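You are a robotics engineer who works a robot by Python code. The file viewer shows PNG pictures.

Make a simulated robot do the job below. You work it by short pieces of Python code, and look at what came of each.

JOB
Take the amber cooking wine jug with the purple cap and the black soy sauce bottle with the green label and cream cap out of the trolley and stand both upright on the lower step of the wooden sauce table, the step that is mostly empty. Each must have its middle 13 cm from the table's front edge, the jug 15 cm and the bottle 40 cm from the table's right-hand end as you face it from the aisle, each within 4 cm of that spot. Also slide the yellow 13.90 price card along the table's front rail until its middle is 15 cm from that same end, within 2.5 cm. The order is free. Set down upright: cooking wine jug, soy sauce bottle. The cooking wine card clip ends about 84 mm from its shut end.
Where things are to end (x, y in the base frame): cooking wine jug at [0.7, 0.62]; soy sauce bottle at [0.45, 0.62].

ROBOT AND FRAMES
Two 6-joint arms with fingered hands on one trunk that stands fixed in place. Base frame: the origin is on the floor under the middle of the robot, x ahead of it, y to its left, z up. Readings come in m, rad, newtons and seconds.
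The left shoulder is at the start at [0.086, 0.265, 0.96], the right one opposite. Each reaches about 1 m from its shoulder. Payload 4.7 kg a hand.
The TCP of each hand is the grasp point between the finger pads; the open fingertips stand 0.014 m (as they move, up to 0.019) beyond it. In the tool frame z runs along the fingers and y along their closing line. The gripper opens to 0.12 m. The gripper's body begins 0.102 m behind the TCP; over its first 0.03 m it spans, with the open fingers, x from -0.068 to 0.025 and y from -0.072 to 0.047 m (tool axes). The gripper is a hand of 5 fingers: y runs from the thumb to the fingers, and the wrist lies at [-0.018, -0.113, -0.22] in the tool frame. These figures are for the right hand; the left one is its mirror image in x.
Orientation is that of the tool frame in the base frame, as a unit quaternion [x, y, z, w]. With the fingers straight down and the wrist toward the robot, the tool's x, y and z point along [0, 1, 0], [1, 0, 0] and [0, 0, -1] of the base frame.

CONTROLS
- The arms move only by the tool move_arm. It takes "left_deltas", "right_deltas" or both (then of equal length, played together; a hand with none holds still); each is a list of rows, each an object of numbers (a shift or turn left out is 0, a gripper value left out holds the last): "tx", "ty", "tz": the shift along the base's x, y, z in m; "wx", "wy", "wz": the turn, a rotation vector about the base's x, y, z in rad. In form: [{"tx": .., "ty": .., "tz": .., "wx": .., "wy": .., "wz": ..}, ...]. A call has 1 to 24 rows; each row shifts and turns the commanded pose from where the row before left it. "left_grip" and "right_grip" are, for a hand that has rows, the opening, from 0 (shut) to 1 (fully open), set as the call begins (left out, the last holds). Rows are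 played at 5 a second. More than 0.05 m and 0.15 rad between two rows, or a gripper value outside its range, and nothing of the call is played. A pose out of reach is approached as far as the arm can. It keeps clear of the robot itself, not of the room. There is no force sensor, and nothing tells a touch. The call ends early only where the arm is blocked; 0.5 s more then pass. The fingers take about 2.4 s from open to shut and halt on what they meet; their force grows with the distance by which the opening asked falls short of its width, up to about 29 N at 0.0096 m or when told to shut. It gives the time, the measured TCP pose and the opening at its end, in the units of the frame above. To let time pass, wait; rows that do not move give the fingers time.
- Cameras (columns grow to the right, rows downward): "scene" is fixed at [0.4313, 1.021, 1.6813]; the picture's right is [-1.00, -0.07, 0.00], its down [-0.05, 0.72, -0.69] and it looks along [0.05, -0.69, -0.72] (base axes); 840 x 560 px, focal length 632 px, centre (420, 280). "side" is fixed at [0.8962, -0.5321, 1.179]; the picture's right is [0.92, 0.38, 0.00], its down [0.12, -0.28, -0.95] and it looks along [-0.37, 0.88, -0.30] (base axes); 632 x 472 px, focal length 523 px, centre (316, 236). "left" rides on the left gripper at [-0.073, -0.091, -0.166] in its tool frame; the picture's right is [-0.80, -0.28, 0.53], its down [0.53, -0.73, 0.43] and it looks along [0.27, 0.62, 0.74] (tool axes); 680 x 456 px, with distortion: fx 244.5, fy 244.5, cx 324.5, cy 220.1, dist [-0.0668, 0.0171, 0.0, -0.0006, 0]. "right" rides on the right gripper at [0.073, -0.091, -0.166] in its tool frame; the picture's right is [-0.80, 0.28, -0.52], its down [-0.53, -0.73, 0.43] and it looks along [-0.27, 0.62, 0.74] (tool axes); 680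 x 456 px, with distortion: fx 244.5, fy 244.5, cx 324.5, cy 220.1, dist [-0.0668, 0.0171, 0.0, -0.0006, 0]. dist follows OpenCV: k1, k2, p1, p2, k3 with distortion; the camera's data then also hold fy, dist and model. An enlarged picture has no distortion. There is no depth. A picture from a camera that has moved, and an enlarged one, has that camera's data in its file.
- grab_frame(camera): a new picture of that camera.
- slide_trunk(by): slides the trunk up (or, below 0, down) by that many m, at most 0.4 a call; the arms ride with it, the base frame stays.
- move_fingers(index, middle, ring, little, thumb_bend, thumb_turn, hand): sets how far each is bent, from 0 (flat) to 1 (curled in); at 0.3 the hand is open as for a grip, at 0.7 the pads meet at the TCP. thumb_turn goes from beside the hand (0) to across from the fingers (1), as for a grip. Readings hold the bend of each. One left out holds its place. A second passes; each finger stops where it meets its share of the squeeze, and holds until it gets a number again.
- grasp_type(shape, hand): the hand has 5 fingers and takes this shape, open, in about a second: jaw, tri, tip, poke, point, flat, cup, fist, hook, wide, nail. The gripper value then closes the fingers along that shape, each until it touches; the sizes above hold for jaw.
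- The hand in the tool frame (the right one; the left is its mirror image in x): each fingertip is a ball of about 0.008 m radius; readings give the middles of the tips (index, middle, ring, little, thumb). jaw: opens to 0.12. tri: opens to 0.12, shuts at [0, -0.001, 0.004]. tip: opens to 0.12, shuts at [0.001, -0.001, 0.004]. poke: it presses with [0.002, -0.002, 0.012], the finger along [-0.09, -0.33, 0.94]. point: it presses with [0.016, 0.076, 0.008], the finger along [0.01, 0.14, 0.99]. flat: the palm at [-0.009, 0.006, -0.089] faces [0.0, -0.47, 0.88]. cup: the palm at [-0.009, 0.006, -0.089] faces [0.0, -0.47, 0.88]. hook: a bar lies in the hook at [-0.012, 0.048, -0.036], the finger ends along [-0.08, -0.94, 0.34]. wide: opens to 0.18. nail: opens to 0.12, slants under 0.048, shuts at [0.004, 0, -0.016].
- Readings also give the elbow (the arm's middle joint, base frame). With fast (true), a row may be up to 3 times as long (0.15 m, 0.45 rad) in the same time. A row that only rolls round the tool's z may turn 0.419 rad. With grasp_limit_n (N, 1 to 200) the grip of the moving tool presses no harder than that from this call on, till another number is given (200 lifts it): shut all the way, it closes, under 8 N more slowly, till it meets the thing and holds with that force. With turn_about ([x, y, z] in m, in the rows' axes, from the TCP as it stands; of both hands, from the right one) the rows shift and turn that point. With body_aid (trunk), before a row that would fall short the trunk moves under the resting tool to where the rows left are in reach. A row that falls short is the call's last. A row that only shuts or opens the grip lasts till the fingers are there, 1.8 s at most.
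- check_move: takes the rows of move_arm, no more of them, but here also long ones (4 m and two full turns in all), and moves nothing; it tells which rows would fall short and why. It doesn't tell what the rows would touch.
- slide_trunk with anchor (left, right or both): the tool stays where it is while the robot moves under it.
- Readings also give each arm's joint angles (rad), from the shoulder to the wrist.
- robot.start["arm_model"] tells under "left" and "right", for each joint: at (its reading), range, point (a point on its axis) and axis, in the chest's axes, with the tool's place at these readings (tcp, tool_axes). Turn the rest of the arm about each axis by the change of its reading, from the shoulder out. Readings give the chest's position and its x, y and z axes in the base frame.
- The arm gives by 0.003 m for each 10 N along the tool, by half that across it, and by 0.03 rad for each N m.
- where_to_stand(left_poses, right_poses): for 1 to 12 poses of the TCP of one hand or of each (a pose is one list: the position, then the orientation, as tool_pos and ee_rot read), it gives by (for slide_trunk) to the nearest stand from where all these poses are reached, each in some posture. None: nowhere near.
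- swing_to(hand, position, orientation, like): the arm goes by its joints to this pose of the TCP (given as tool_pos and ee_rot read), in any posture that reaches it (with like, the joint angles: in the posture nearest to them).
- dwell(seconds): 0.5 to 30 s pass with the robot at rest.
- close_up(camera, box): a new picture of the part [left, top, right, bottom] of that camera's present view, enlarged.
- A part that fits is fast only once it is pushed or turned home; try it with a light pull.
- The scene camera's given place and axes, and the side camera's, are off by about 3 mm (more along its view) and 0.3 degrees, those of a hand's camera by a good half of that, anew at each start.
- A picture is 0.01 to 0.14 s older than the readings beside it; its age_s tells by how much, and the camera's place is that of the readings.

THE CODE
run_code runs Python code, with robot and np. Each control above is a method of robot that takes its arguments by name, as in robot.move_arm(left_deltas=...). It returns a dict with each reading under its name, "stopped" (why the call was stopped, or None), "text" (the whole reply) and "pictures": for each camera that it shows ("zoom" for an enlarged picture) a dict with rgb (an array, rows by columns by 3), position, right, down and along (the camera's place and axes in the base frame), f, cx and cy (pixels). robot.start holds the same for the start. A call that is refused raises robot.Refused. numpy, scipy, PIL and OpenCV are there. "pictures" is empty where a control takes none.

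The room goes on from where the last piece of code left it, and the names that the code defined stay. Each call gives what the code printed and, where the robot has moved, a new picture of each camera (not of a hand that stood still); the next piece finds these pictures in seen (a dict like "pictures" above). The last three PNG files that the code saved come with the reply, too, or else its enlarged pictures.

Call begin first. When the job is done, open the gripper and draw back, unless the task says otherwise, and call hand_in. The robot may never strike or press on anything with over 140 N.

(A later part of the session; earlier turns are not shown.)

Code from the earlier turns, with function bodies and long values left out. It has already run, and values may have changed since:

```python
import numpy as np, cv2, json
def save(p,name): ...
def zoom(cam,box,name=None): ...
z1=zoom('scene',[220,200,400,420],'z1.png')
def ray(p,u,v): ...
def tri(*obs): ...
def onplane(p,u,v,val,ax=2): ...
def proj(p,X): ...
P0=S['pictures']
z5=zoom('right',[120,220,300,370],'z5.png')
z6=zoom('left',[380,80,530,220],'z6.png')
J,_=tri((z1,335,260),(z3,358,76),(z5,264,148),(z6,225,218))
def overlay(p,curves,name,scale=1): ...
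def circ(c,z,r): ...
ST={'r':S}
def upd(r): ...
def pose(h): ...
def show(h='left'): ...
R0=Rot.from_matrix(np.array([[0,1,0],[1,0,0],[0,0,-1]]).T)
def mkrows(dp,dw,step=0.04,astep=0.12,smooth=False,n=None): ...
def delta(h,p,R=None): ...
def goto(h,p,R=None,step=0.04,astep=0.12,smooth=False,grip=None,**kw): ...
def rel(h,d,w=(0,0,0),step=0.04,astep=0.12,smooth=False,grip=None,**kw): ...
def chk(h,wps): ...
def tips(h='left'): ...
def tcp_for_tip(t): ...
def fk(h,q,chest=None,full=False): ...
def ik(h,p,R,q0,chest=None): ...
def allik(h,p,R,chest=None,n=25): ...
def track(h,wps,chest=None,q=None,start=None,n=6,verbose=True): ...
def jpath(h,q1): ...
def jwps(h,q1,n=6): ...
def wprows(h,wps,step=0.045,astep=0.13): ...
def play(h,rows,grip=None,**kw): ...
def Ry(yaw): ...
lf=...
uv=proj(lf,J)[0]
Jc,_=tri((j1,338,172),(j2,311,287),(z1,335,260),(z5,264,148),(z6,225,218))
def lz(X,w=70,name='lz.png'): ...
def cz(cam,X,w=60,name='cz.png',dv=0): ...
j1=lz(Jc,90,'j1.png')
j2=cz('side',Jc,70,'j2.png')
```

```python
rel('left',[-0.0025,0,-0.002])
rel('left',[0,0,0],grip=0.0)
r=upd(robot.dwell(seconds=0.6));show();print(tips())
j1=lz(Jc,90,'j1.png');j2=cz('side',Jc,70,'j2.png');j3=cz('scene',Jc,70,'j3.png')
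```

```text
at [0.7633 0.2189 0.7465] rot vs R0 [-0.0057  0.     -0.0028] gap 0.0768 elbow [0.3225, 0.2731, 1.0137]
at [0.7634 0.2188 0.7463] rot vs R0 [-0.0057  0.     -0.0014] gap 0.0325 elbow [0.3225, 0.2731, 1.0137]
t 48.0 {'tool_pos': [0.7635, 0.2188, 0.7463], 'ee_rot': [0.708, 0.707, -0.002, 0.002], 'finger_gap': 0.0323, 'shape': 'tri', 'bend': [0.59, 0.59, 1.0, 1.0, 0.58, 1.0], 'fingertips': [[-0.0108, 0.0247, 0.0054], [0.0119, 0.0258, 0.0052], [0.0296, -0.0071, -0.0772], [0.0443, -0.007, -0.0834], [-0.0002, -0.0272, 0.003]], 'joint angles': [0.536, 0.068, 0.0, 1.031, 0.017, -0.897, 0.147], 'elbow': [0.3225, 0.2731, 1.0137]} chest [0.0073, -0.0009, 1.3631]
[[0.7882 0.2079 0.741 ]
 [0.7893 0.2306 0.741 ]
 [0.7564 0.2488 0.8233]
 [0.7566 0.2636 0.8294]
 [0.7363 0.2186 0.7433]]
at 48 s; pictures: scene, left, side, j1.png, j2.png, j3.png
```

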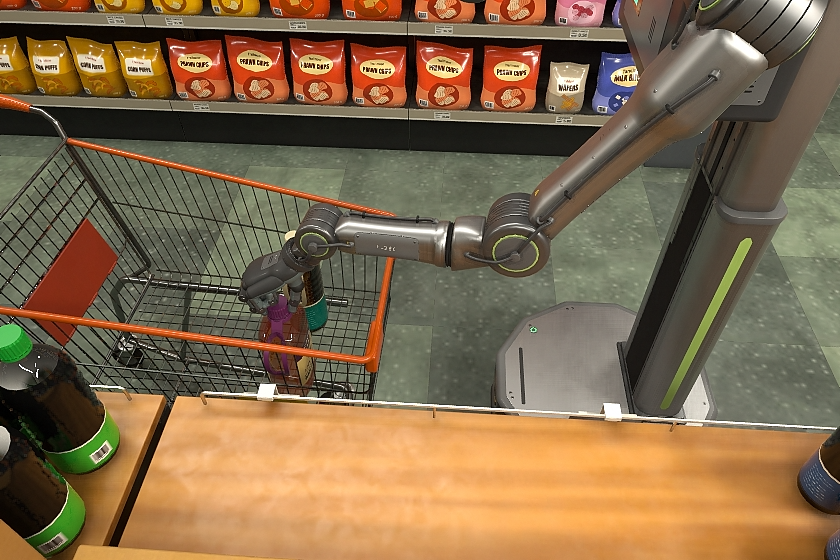

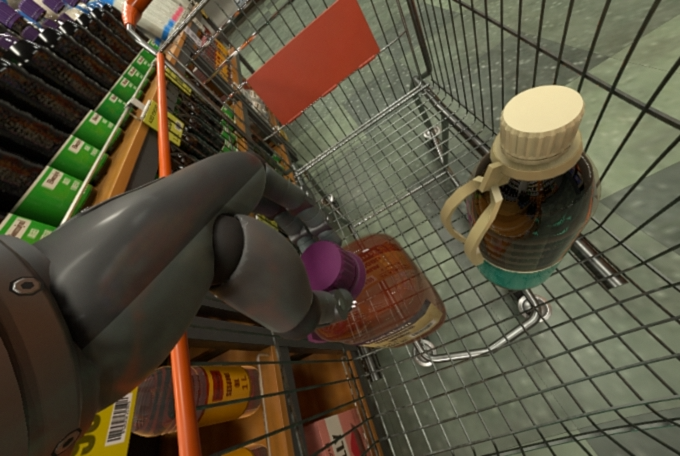

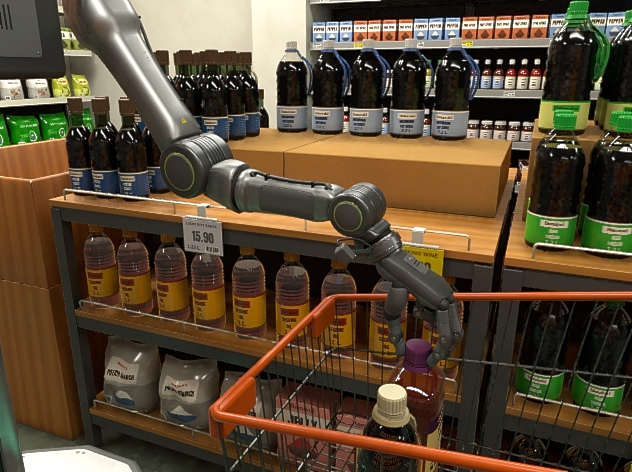

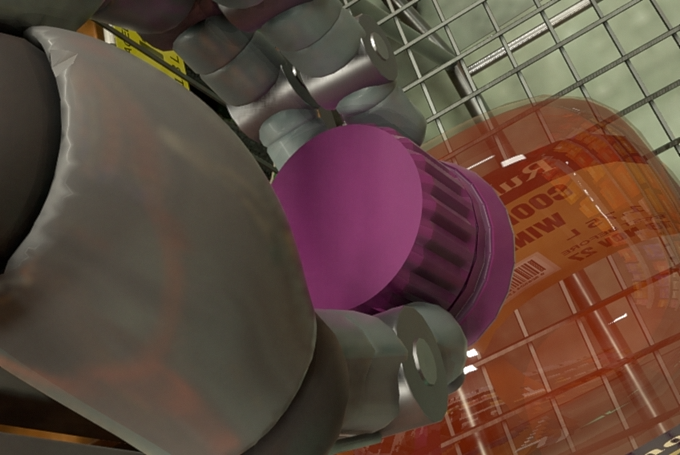

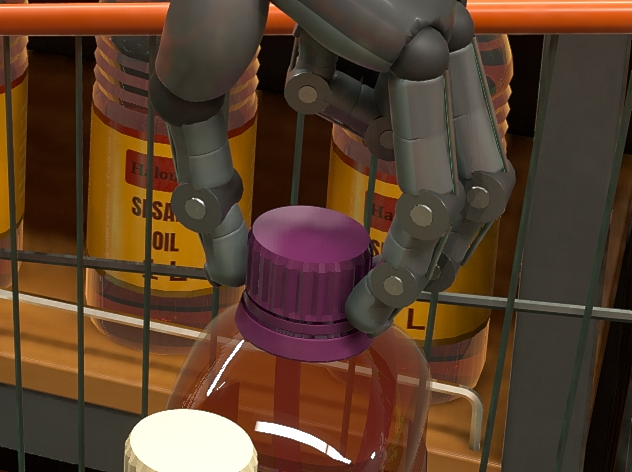

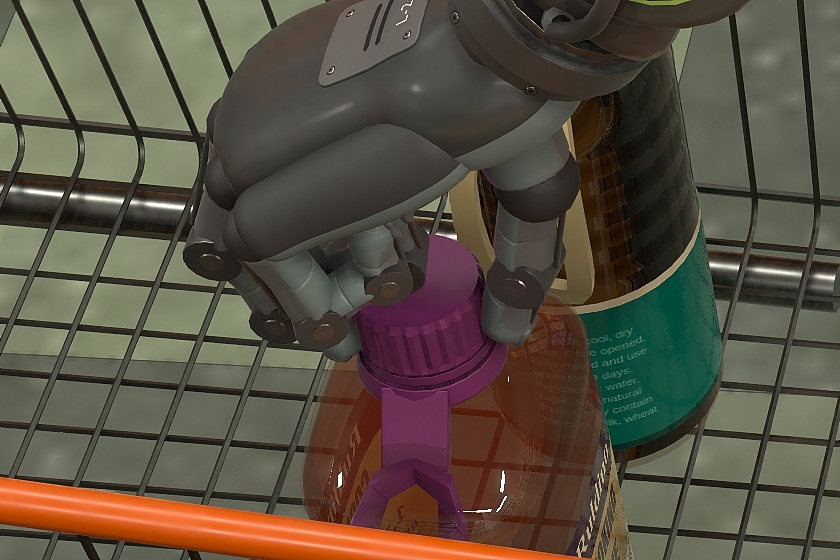

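```python
pJ0=pose('left')[0].copy()
box=[235,205,415,326]
g0=zoom('left',box,'g0.png')
rel('left',[0,0,0.022],step=0.003);show();print(tips())
g1=zoom('left',box,'g1.png')
r=upd(robot.dwell(seconds=3));show()
g2=zoom('left',box,'g2.png')
j2=cz('side',Jc,70,'j2.png')
```

```text
at [0.7644 0.2189 0.7671] rot vs R0 [-0.0071  0.0014 -0.0028] gap 0.03 elbow [0.3198, 0.2736, 1.0103]
t 50.0 {'tool_pos': [0.7644, 0.2189, 0.7671], 'ee_rot': [0.708, 0.706, -0.003, 0.002], 'finger_gap': 0.03, 'shape': 'tri', 'bend': [0.59, 0.59, 1.0, 1.0, 0.58, 1.0], 'fingertips': [[-0.0125, 0.0242, 0.0053], [0.0096, 0.0246, 0.0059], [0.0299, -0.0047, -0.0779], [0.0443, -0.007, -0.0834], [0.0005, -0.0278, 0.0045]], 'joint angles': [0.529, 0.072, 0.0, 1.114, 0.019, -0.972, 0.145], 'elbow': [0.3198, 0.2736, 1.0103]} chest [0.0087, -0.0006, 1.3635]
[[0.7886 0.2063 0.7619]
 [0.789  0.2284 0.7611]
 [0.7599 0.2494 0.8448]
 [0.7576 0.2638 0.8502]
 [0.7366 0.2194 0.7626]]
t 53.1 {'tool_pos': [0.7639, 0.2188, 0.7673], 'ee_rot': [0.708, 0.706, -0.004, 0.002], 'finger_gap': 0.03, 'shape': 'tri', 'bend': [0.59, 0.59, 1.0, 1.0, 0.58, 1.0], 'fingertips': [[-0.0125, 0.0242, 0.0053], [0.0096, 0.0246, 0.0059], [0.0299, -0.0047, -0.0779], [0.0443, -0.007, -0.0834], [0.0005, -0.0278, 0.0045]], 'joint angles': [0.527, 0.07, 0.0, 1.117, 0.019, -0.976, 0.143], 'elbow': [0.3168, 0.2723, 1.0105]} chest [0.0089, -0.0006, 1.3635]
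at 53 s; pictures: scene, left, side, g1.png, g2.png, j2.png
```

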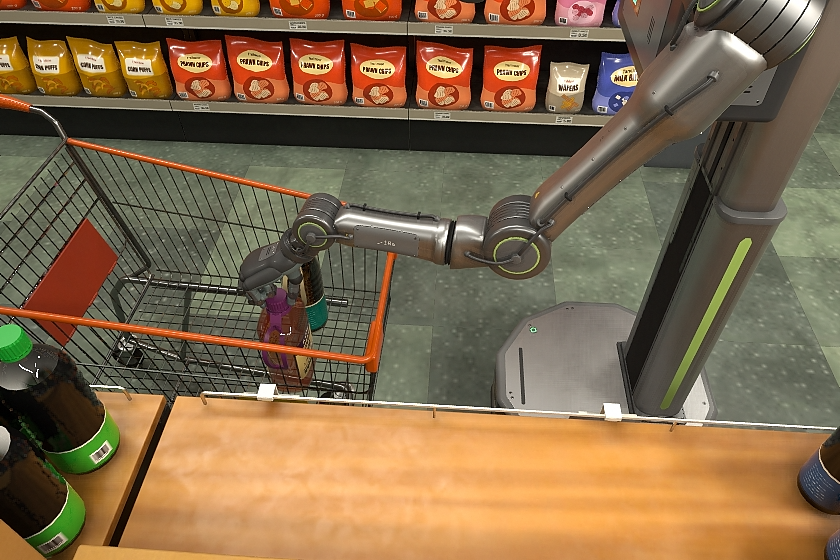

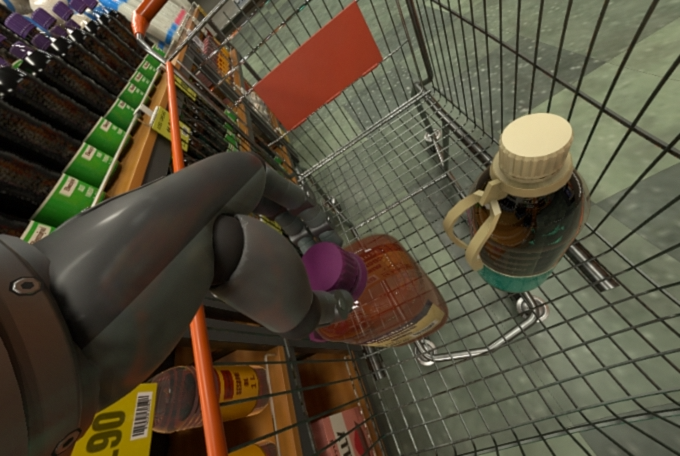

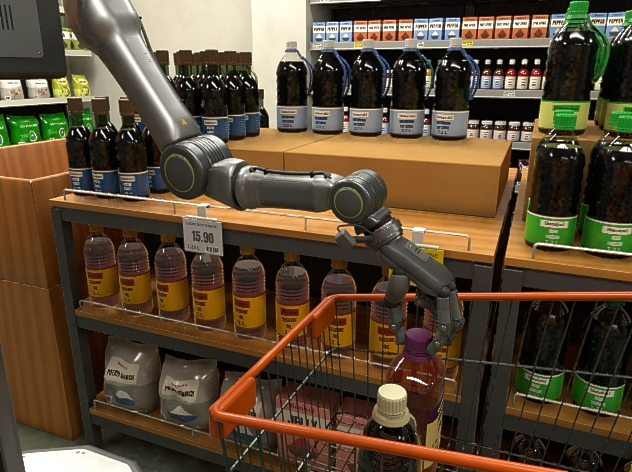

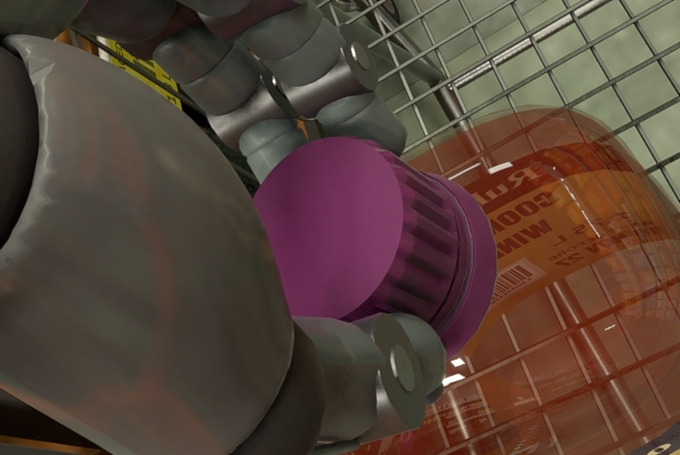

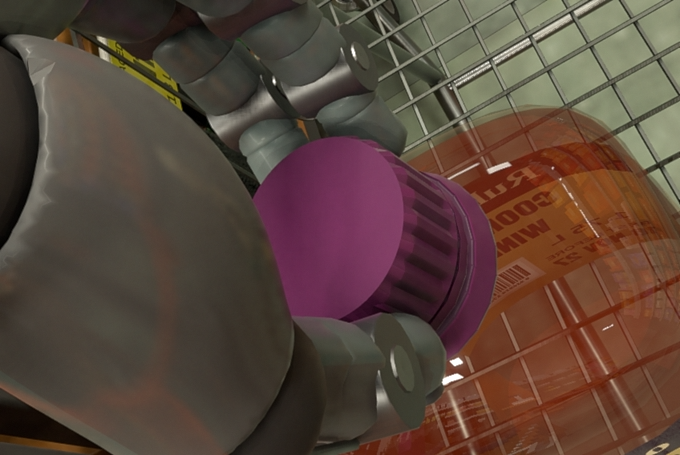

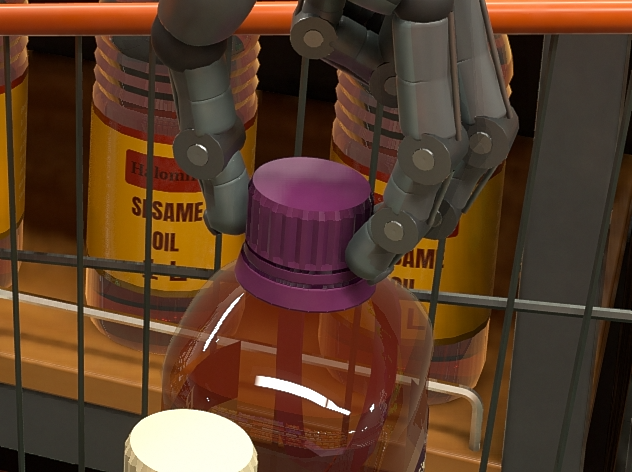

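```python
def smove(h,d,w=(0,0,0),n=24,**kw):
    r=play(h,mkrows(np.array(d,float),np.array(w,float),smooth=True,n=n),**kw)
    p1,R1=pose(h);print('at',p1,'rot vs R0',(R1*R0.inv()).as_rotvec(),'gap',r[h+'_finger_gap'],'elbow',r[h+'_elbow'],'q',r[h+'_joint angles'])
    return r
smove('left',[0,0,0.30])
g1=zoom('left',box,'g1.png')
j2=cz('side',pose('left')[0]-[0,0,0.11],140,'j2.png')
```

```text
at [0.7625 0.22   1.0678] rot vs R0 [-0.0071  0.0014 -0.0028] gap 0.0295 elbow [0.399, 0.3045, 1.0797] q [0.756, 0.192, 0.0, 1.662, 0.138, -1.74, 0.22]
at 59 s; pictures: scene, left, side, g1.png, j2.png
```

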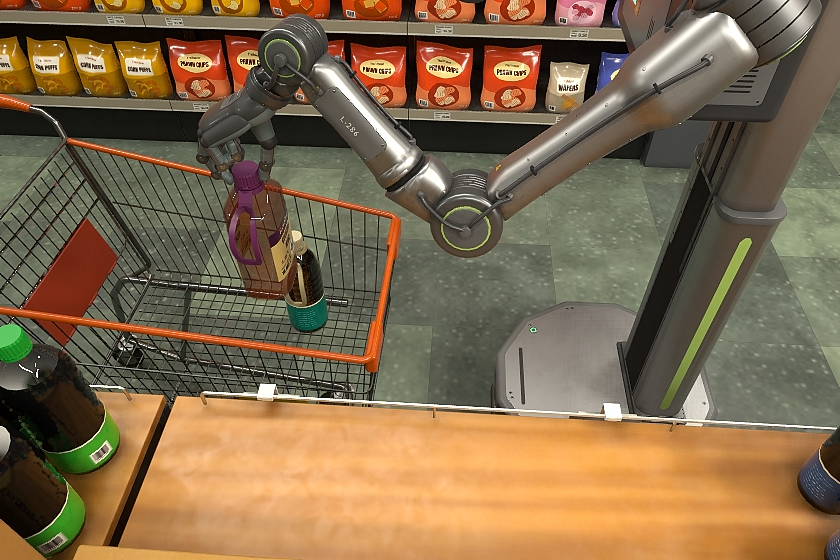

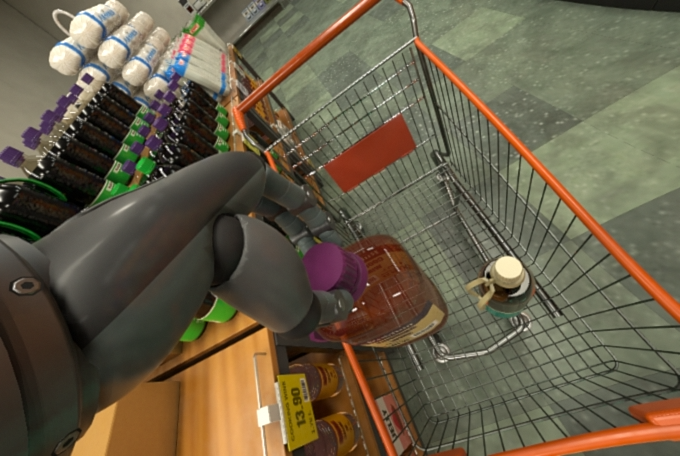

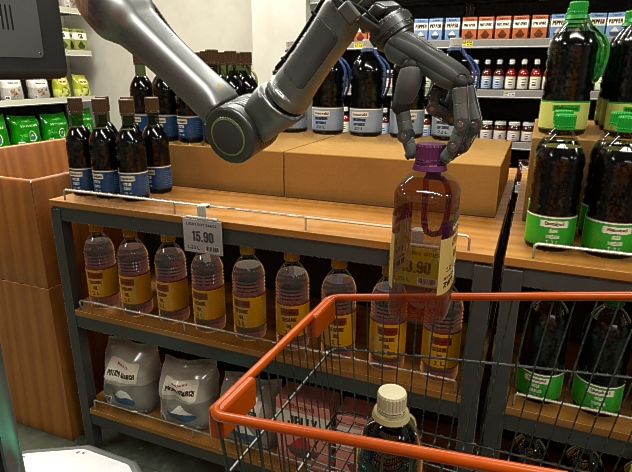

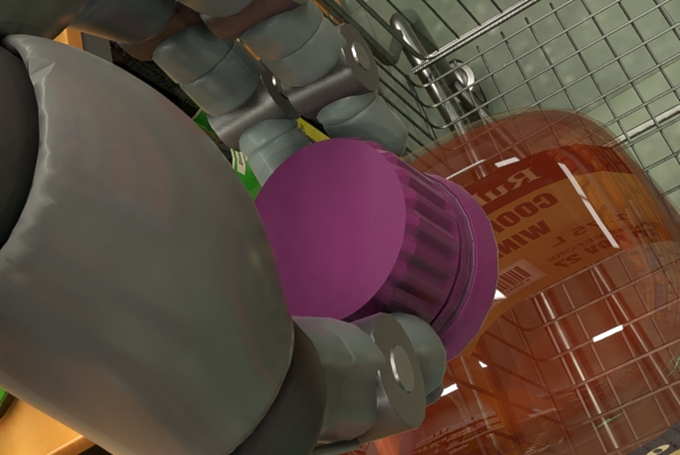

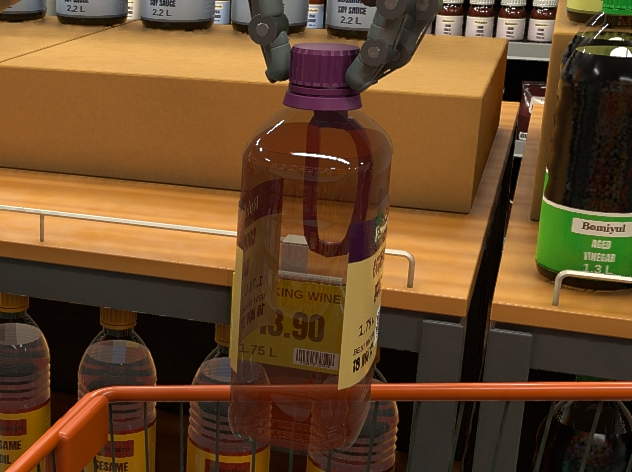

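```python
print('cap top',onplane(j2,325,48,0.22,1),'bottom near edge',onplane(j2,300,450,0.22-0.052,1),onplane(j2,300,450,0.22-0.06,1))
r=upd(robot.slide_trunk(by=0.09));show()
g1=zoom('left',box,'g1.png')
p=pose('left')[0]
j2=cz('side',p-[0,0,0.11],140,'j2.png');j3=cz('scene',p-[0,0,0.11],130,'j3.png')
wl=[([.70,.62,p[2]],Ry(0.5)),([.7,.62,1.075],Ry(0.5))]
track('left',wl);c=chk('left',wl)
```

```text
cap top [0.7603 0.22   1.0807] bottom near edge [0.7705 0.168  0.8276] [0.7719 0.16   0.8316]
t 60.7 {'tool_pos': [0.7617, 0.219, 1.1583], 'ee_rot': [0.708, 0.706, -0.004, 0.002], 'finger_gap': 0.0294, 'shape': 'tri', 'bend': [0.6, 0.59, 1.0, 1.0, 0.58, 1.0], 'fingertips': [[-0.0118, 0.0227, 0.005], [0.0096, 0.0246, 0.0059], [0.0299, -0.0047, -0.0779], [0.0443, -0.007, -0.0834], [0.0005, -0.0278, 0.0045]], 'joint angles': [0.756, 0.19, 0.0, 1.662, 0.136, -1.742, 0.22], 'elbow': [0.4033, 0.3048, 1.1713]} chest [0.0102, -0.0007, 1.4527]
[0.7    0.62   1.1583] q [ 0.5176  0.9186  0.      1.4917  0.5824 -1.4651  0.5329] emax 0.0000 elbow [0.2882 0.584  1.2555] min elbow z 1.170
[0.7   0.62  1.075] q [ 0.4462  0.8275  0.      1.414   0.5014 -1.3219  0.5037] emax 0.0000 elbow [0.275  0.5626 1.214 ] min elbow z 1.214
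every row is in reach
left fingertips at the last pose, as now bent (base frame): [[0.726, 0.621, 1.07], [0.717, 0.641, 1.07], [0.681, 0.644, 1.153], [0.673, 0.655, 1.159], [0.675, 0.607, 1.071]]
at 61 s; pictures: scene, right, left, side, g1.png, j2.png, j3.png
```

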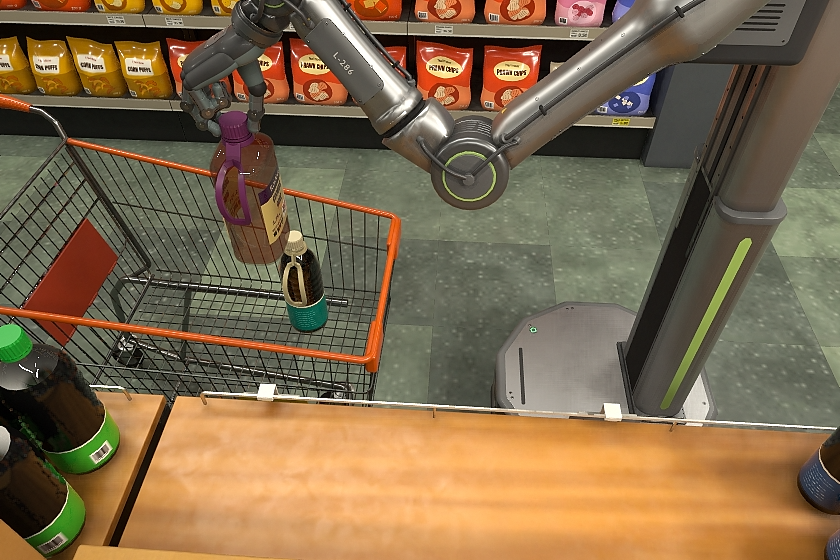

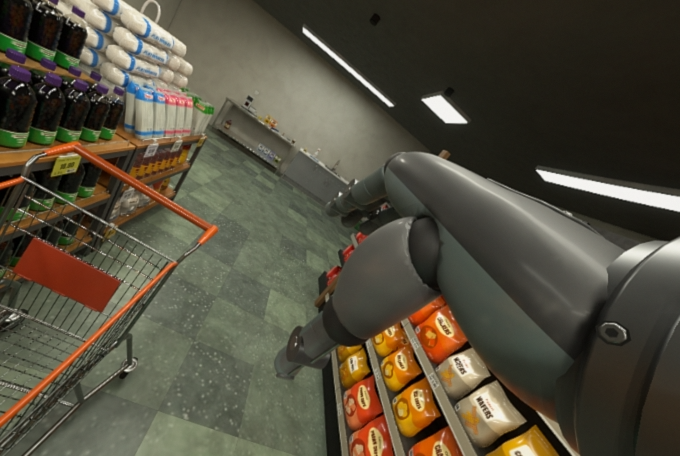

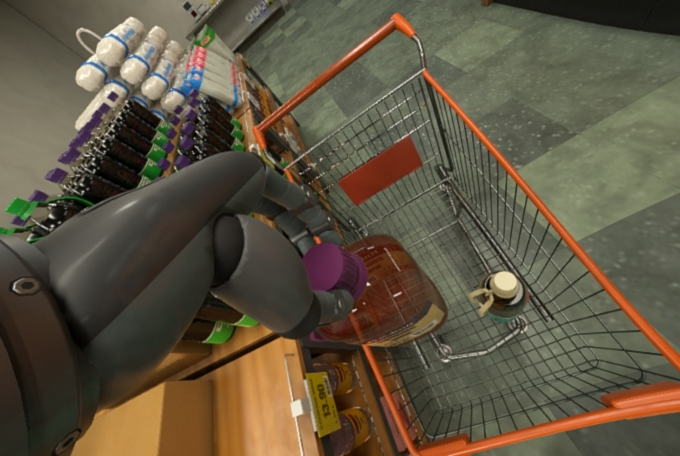

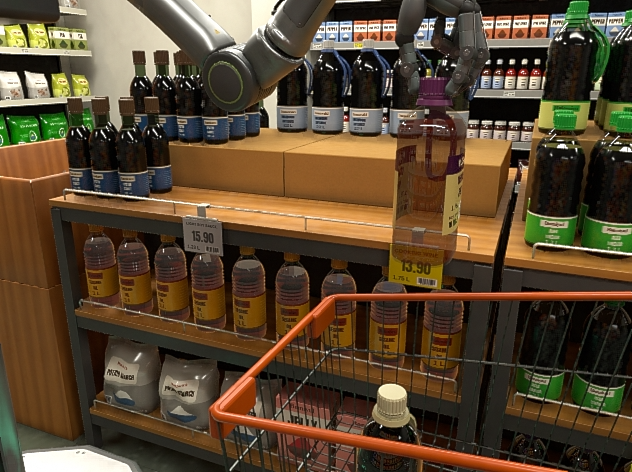

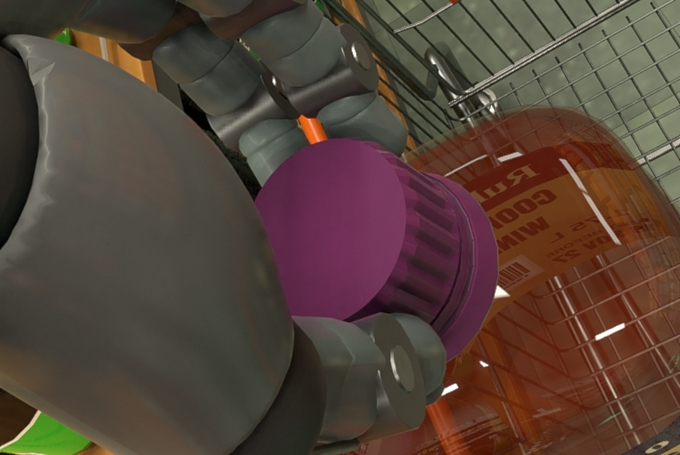

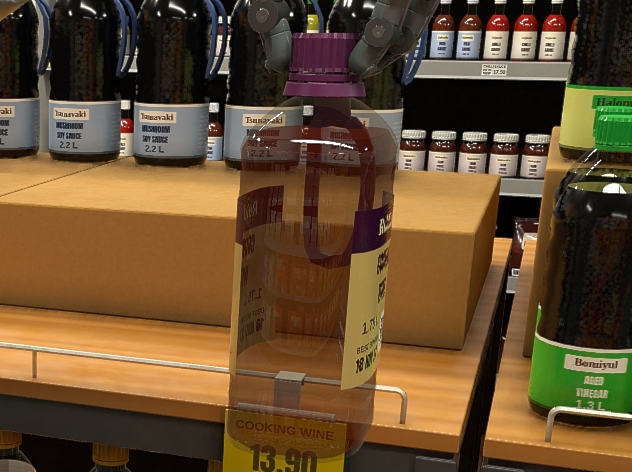

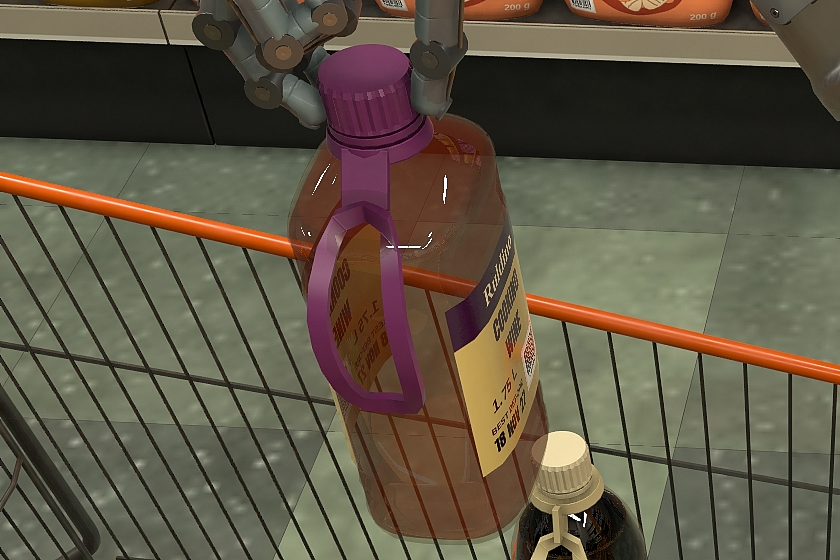

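```python
dp,dw=delta('left',[.70,.62,p[2]],Ry(0.5))
smove('left',dp,dw)
g1=zoom('left',box,'g1.png')
smove('left',[0,0,1.094-pose('left')[0][2]],n=10)
p=pose('left')[0]
j2=cz('side',p-[0,0,0.12],100,'j2.png');j3=cz('scene',p-[0,0,0.11],160,'j3.png')
```

```text
at [0.7002 0.6211 1.1578] rot vs R0 [ 0.0071 -0.0014  0.4975] gap 0.0294 elbow [0.2844, 0.5849, 1.2549] q [0.518, 0.918, 0.0, 1.52, 0.572, -1.482, 0.545]
at [0.6995 0.6201 1.0944] rot vs R0 [ 0.0071 -0.0014  0.4975] gap 0.0294 elbow [0.272, 0.5741, 1.2217] q [0.461, 0.848, 0.0, 1.464, 0.51, -1.374, 0.524]
at 71 s; pictures: scene, left, side, g1.png, j2.png, j3.png
```

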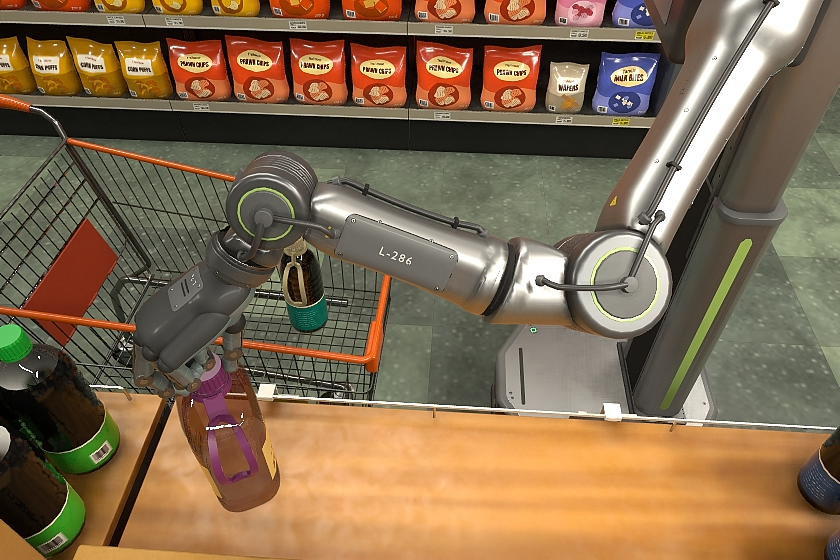

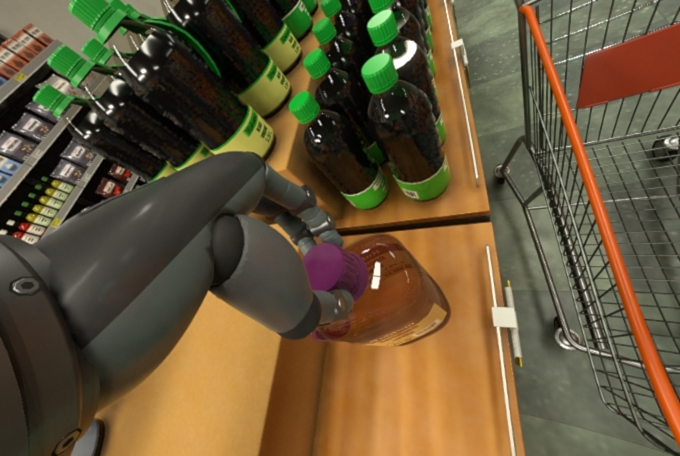

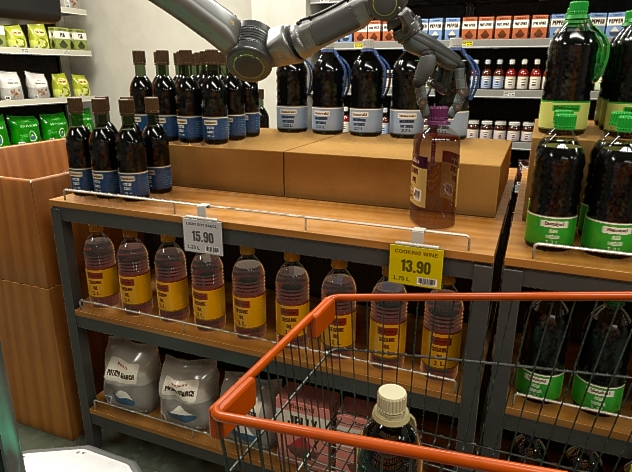

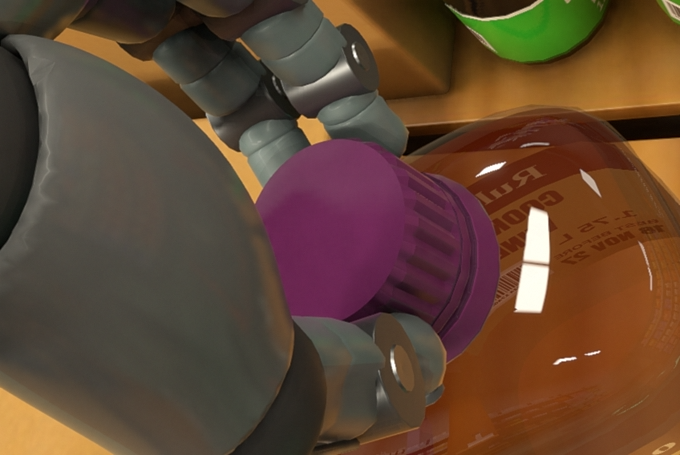

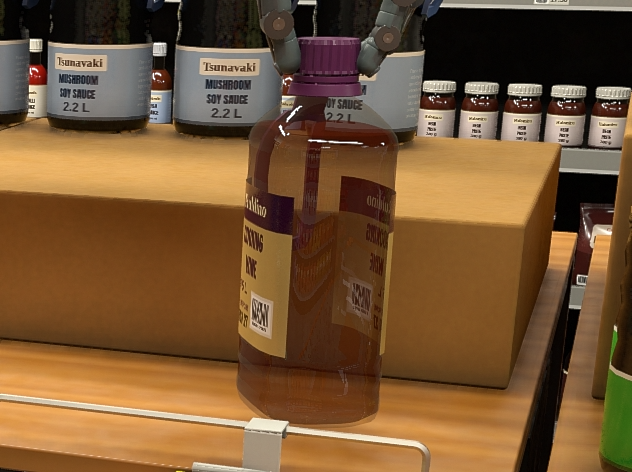

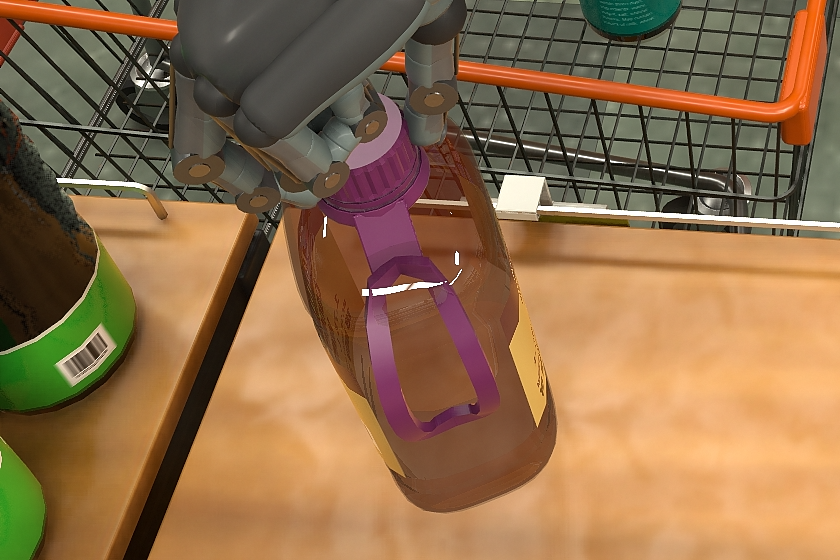

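```python
for z in (0.845,0.85,0.855,0.86):
    a_=onplane(j2,310,425,z);b_=onplane(j3,490,500,z);print(z,a_,b_,(a_+b_)/2,np.linalg.norm(a_-b_)/2)
def gray(p): return cv2.cvtColor(np.asarray(p['rgb']).astype(np.uint8),cv2.COLOR_RGB2GRAY).astype(np.float32)
def shift(p0,p1,roi,m=40):
    l,t,r_,b_=roi;A=gray(p0)[t:b_,l:r_];G=gray(p1);t0=max(0,t-m);l0=max(0,l-m)
    res=cv2.matchTemplate(G[t0:b_+m,l0:r_+m],A,cv2.TM_CCOEFF_NORMED);_,mx,_,(x,y)=cv2.minMaxLoc(res)
    def sub(a,b,c): return 0.5*(a-c)/(a-2*b+c)
    dx=sub(*res[y,x-1:x+2]) if 0<x<res.shape[1]-1 else 0;dy=sub(*res[y-1:y+2,x]) if 0<y<res.shape[0]-1 else 0
    return np.array([x+dx+l0-l,y+dy+t0-t]),mx
Xl=p-[0,0,0.15]
s0=cz('side',Xl,60,'s0.png')
rel('left',[0,0,-0.009],step=0.003)
s1=cz('side',Xl,60,'s1.png')
```

```text
0.845 [0.7085 0.5955 0.845 ] [0.681  0.6652 0.845 ] [0.6947 0.6303 0.845 ] 0.03747553270972238
0.85 [0.7113 0.5786 0.85  ] [0.6795 0.6673 0.85  ] [0.6954 0.623  0.85  ] 0.047128764870557005
0.855 [0.7141 0.5617 0.855 ] [0.678  0.6694 0.855 ] [0.696  0.6156 0.855 ] 0.05681301736815058
0.86 [0.7169 0.5448 0.86  ] [0.6765 0.6716 0.86  ] [0.6967 0.6082 0.86  ] 0.06651474231045394
at [0.7005 0.6201 1.0855] rot vs R0 [0.0057 0.     0.4975] gap 0.0294 elbow [0.2719, 0.5667, 1.2186]
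at 72 s; pictures: scene, left, side, s0.png, s1.png
```

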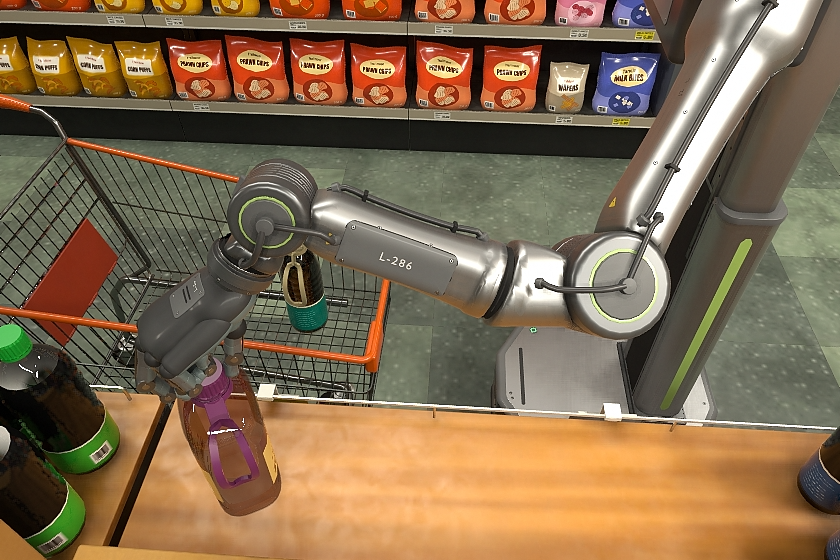

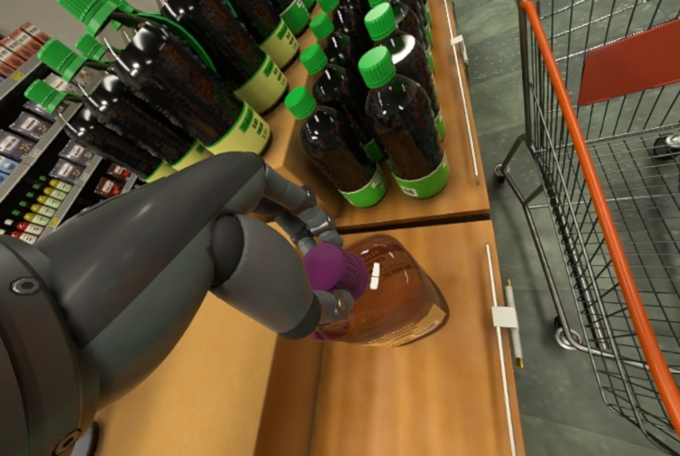

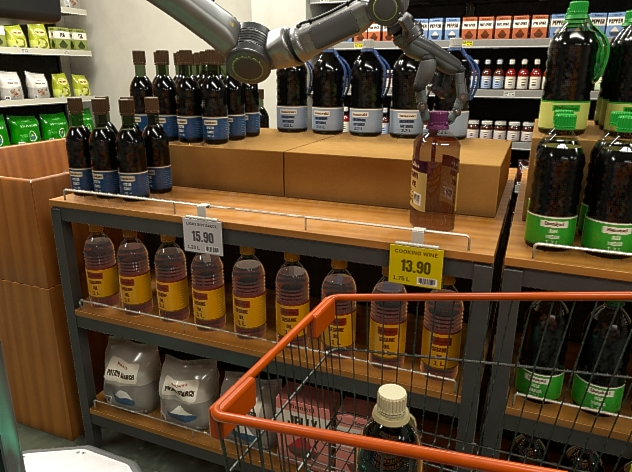

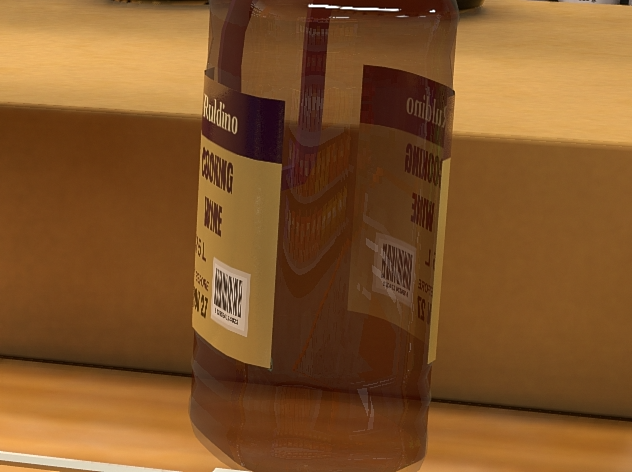

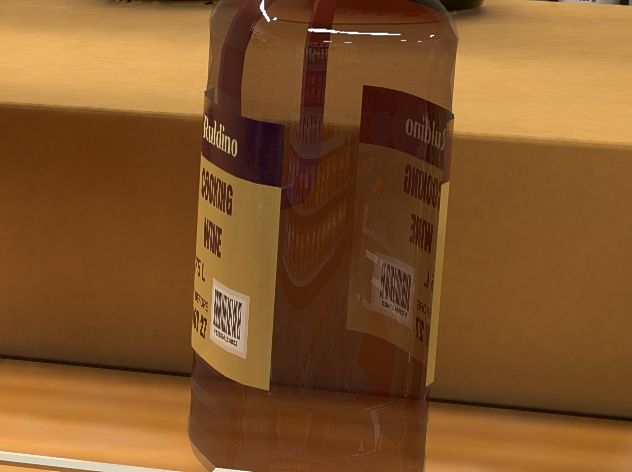

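```python
print(shift(s0,s1,(205,250,265,345)))
roi=(205,270,262,365)
prev=s1
for i in range(5):
    rel('left',[0,0,-0.003],step=0.0015)
    s2=cz('side',Xl,60,'s2.png')
    d,m=shift(prev,s2,roi);print(i,d,m)
    prev=s2
    if d[1]<3.0: break
g1=zoom('left',box,'g1.png');show()
```

```text
(array([-0.9757, 22.1559], dtype=float32), 0.7923797369003296)
at [0.7027 0.6192 1.0837] rot vs R0 [ 0.0071 -0.0014  0.4975] gap 0.0294 elbow [0.274, 0.5657, 1.2172]
0 [ 2.0081 -3.1577] 0.6212151050567627
t 72.8 {'tool_pos': [0.7027, 0.6192, 1.0837], 'ee_rot': [0.511, 0.859, 0.003, -0.002], 'finger_gap': 0.0294, 'shape': 'tri', 'bend': [0.6, 0.59, 1.0, 1.0, 0.58, 1.0], 'fingertips': [[-0.0118, 0.0227, 0.005], [0.0096, 0.0246, 0.0059], [0.0299, -0.0047, -0.0779], [0.0443, -0.007, -0.0834], [0.0005, -0.0278, 0.0045]], 'joint angles': [0.456, 0.834, 0.0, 1.447, 0.497, -1.353, 0.517], 'elbow': [0.274, 0.5657, 1.2172]} chest [0.0087, 0.0032, 1.4523]
at 73 s; pictures: scene, side, s2.png, g1.png
```

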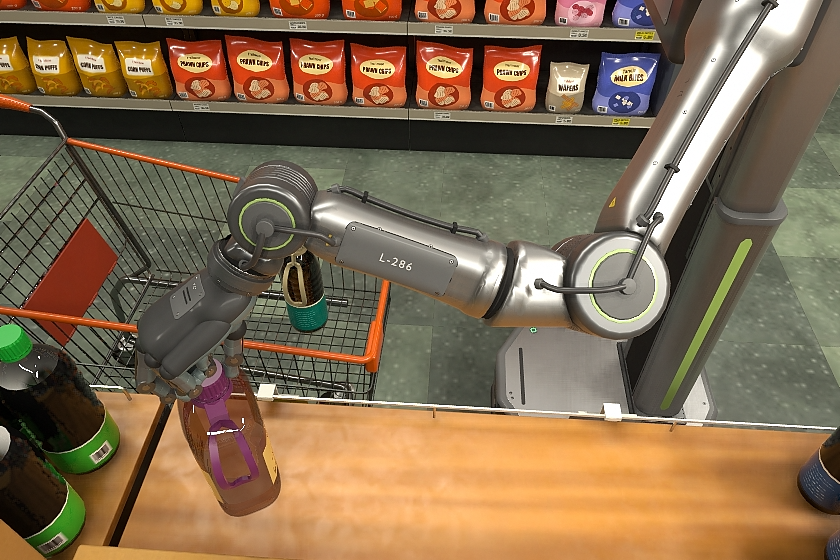

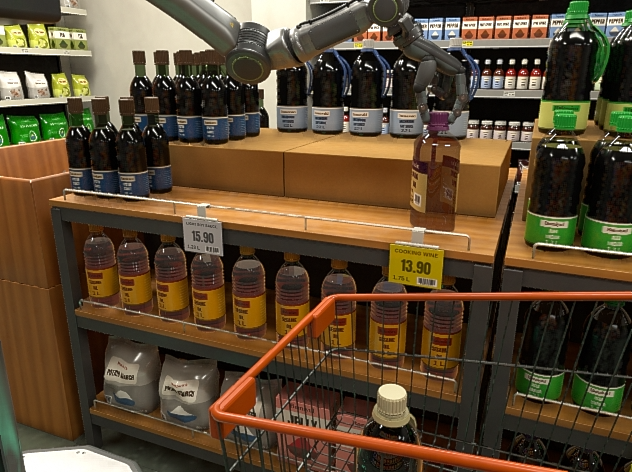

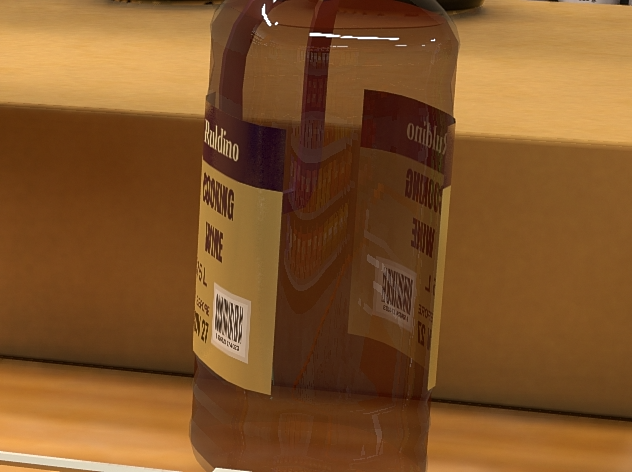

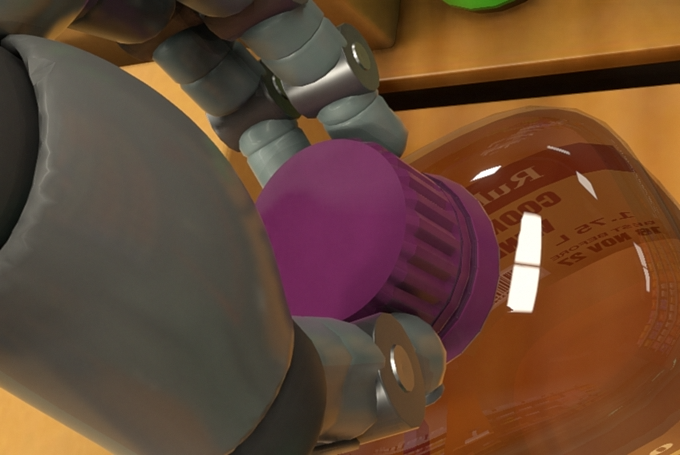

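```python
def gray(p): return cv2.GaussianBlur(cv2.cvtColor(np.asarray(p['rgb']).astype(np.uint8),cv2.COLOR_RGB2GRAY).astype(np.float32),(0,0),2.5)
roi=(205,160,290,405)
print(shift(s1,s2,roi))
prev=s2;stop=0
for i in range(4):
    rel('left',[0,0,-0.003],step=0.0015)
    s2=cz('side',Xl,60,'s2.png')
    d,m=shift(prev,s2,roi);print(i,d,m,ST['r']['left_fingertips'][0],ST['r']['left_fingertips'][4],ST['r']['chest position'])
    prev=s2
    if d[1]<1.5: break
g1=zoom('left',box,'g1.png');show()
j2=cz('side',p-[0,0,0.13],100,'j2.png')
```

```text
(array([1.309 , 4.3213], dtype=float32), 0.9902938008308411)
at [0.7025 0.6188 1.0834] rot vs R0 [ 0.0071 -0.0043  0.4975] gap 0.0298 elbow [0.2682, 0.5674, 1.2191]
0 [-0.2335  0.139 ] 0.9979459047317505 [-0.0118, 0.0227, 0.005] [0.0001, -0.0276, 0.0031] [0.0092, 0.0025, 1.4524]
t 73.5 {'tool_pos': [0.7025, 0.6188, 1.0834], 'ee_rot': [0.511, 0.859, 0.004, -0.001], 'finger_gap': 0.0298, 'shape': 'tri', 'bend': [0.6, 0.59, 1.0, 1.0, 0.58, 1.0], 'fingertips': [[-0.0118, 0.0227, 0.005], [0.0096, 0.0246, 0.0059], [0.0299, -0.0047, -0.0779], [0.0443, -0.007, -0.0834], [0.0001, -0.0276, 0.0031]], 'joint angles': [0.454, 0.834, 0.0, 1.445, 0.496, -1.349, 0.517], 'elbow': [0.2682, 0.5674, 1.2191]} chest [0.0092, 0.0025, 1.4524]
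at 73 s; pictures: scene, side, s2.png, g1.png, j2.png
```

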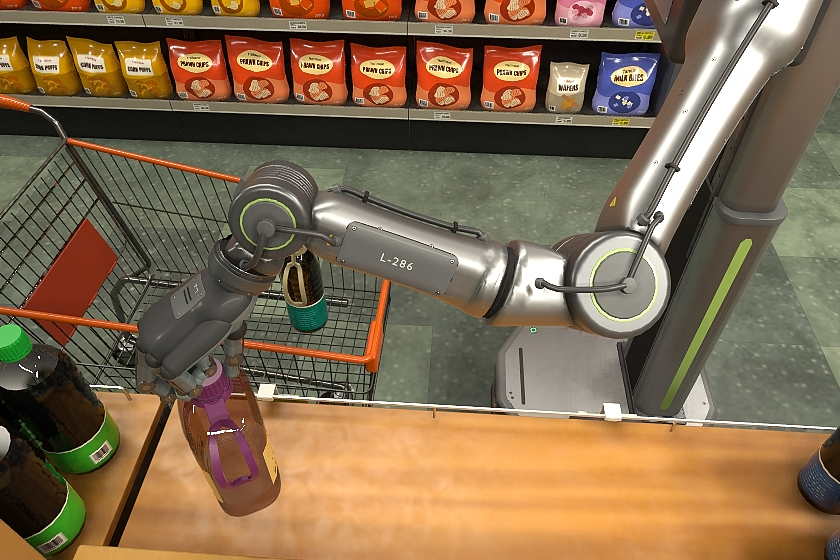

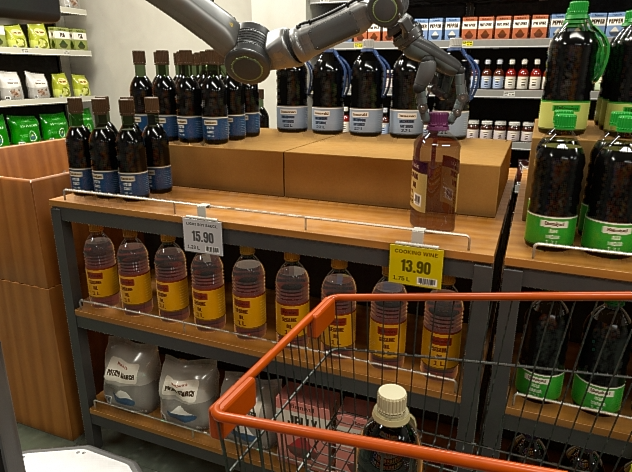

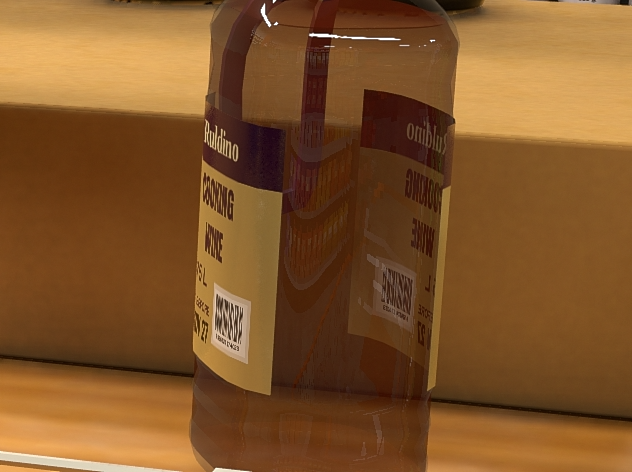

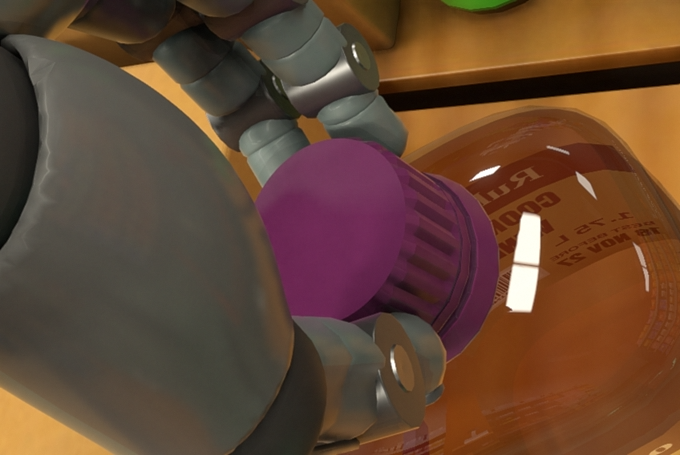

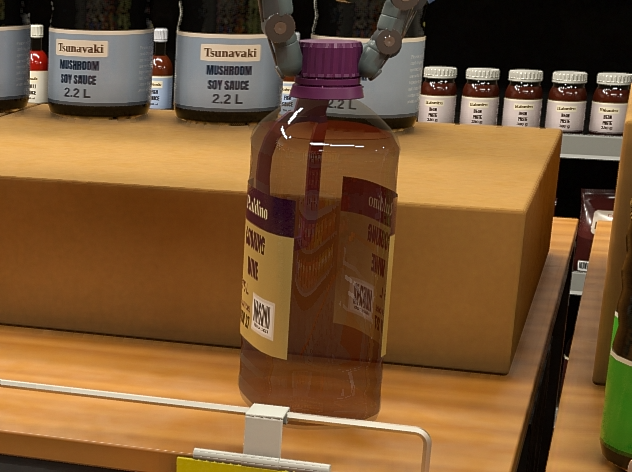

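```python
rel('left',[0,0,-0.002],step=0.001)
s3=cz('side',Xl,60,'s2.png');d,m=shift(prev,s3,roi);print(d,m)
if d[1]<1.5:
    rel('left',[0,0,0],grip=0.62)
    r=upd(robot.dwell(seconds=0.5))
    s4=cz('side',Xl,60,'s2.png');print('after release',shift(s3,s4,roi),pose('left')[0],r['left_finger_gap'])
    rel('left',[0,0,0.08],step=0.015)
    j2=cz('side',p-[0,0,0.11],110,'j2.png');j3=cz('scene',p-[0,0,0.11],160,'j3.png')
```

```text
at [0.7012 0.62   1.083 ] rot vs R0 [ 0.0071 -0.0043  0.4975] gap 0.0298 elbow [0.2709, 0.5671, 1.2181]
[0.1298 0.2612] 0.9978333711624146
at [0.7003 0.6207 1.0789] rot vs R0 [ 0.0071 -0.0043  0.4975] gap 0.074 elbow [0.2706, 0.5652, 1.2092]
after release (array([1.5965, 1.4468], dtype=float32), 0.9937171936035156) [0.7004 0.6206 1.0788] 0.074
at [0.7018 0.6207 1.1602] rot vs R0 [ 0.0071 -0.0043  0.4975] gap 0.0741 elbow [0.2866, 0.5868, 1.2559]
at 79 s; pictures: scene, left, side, s2.png, j2.png, j3.png
```

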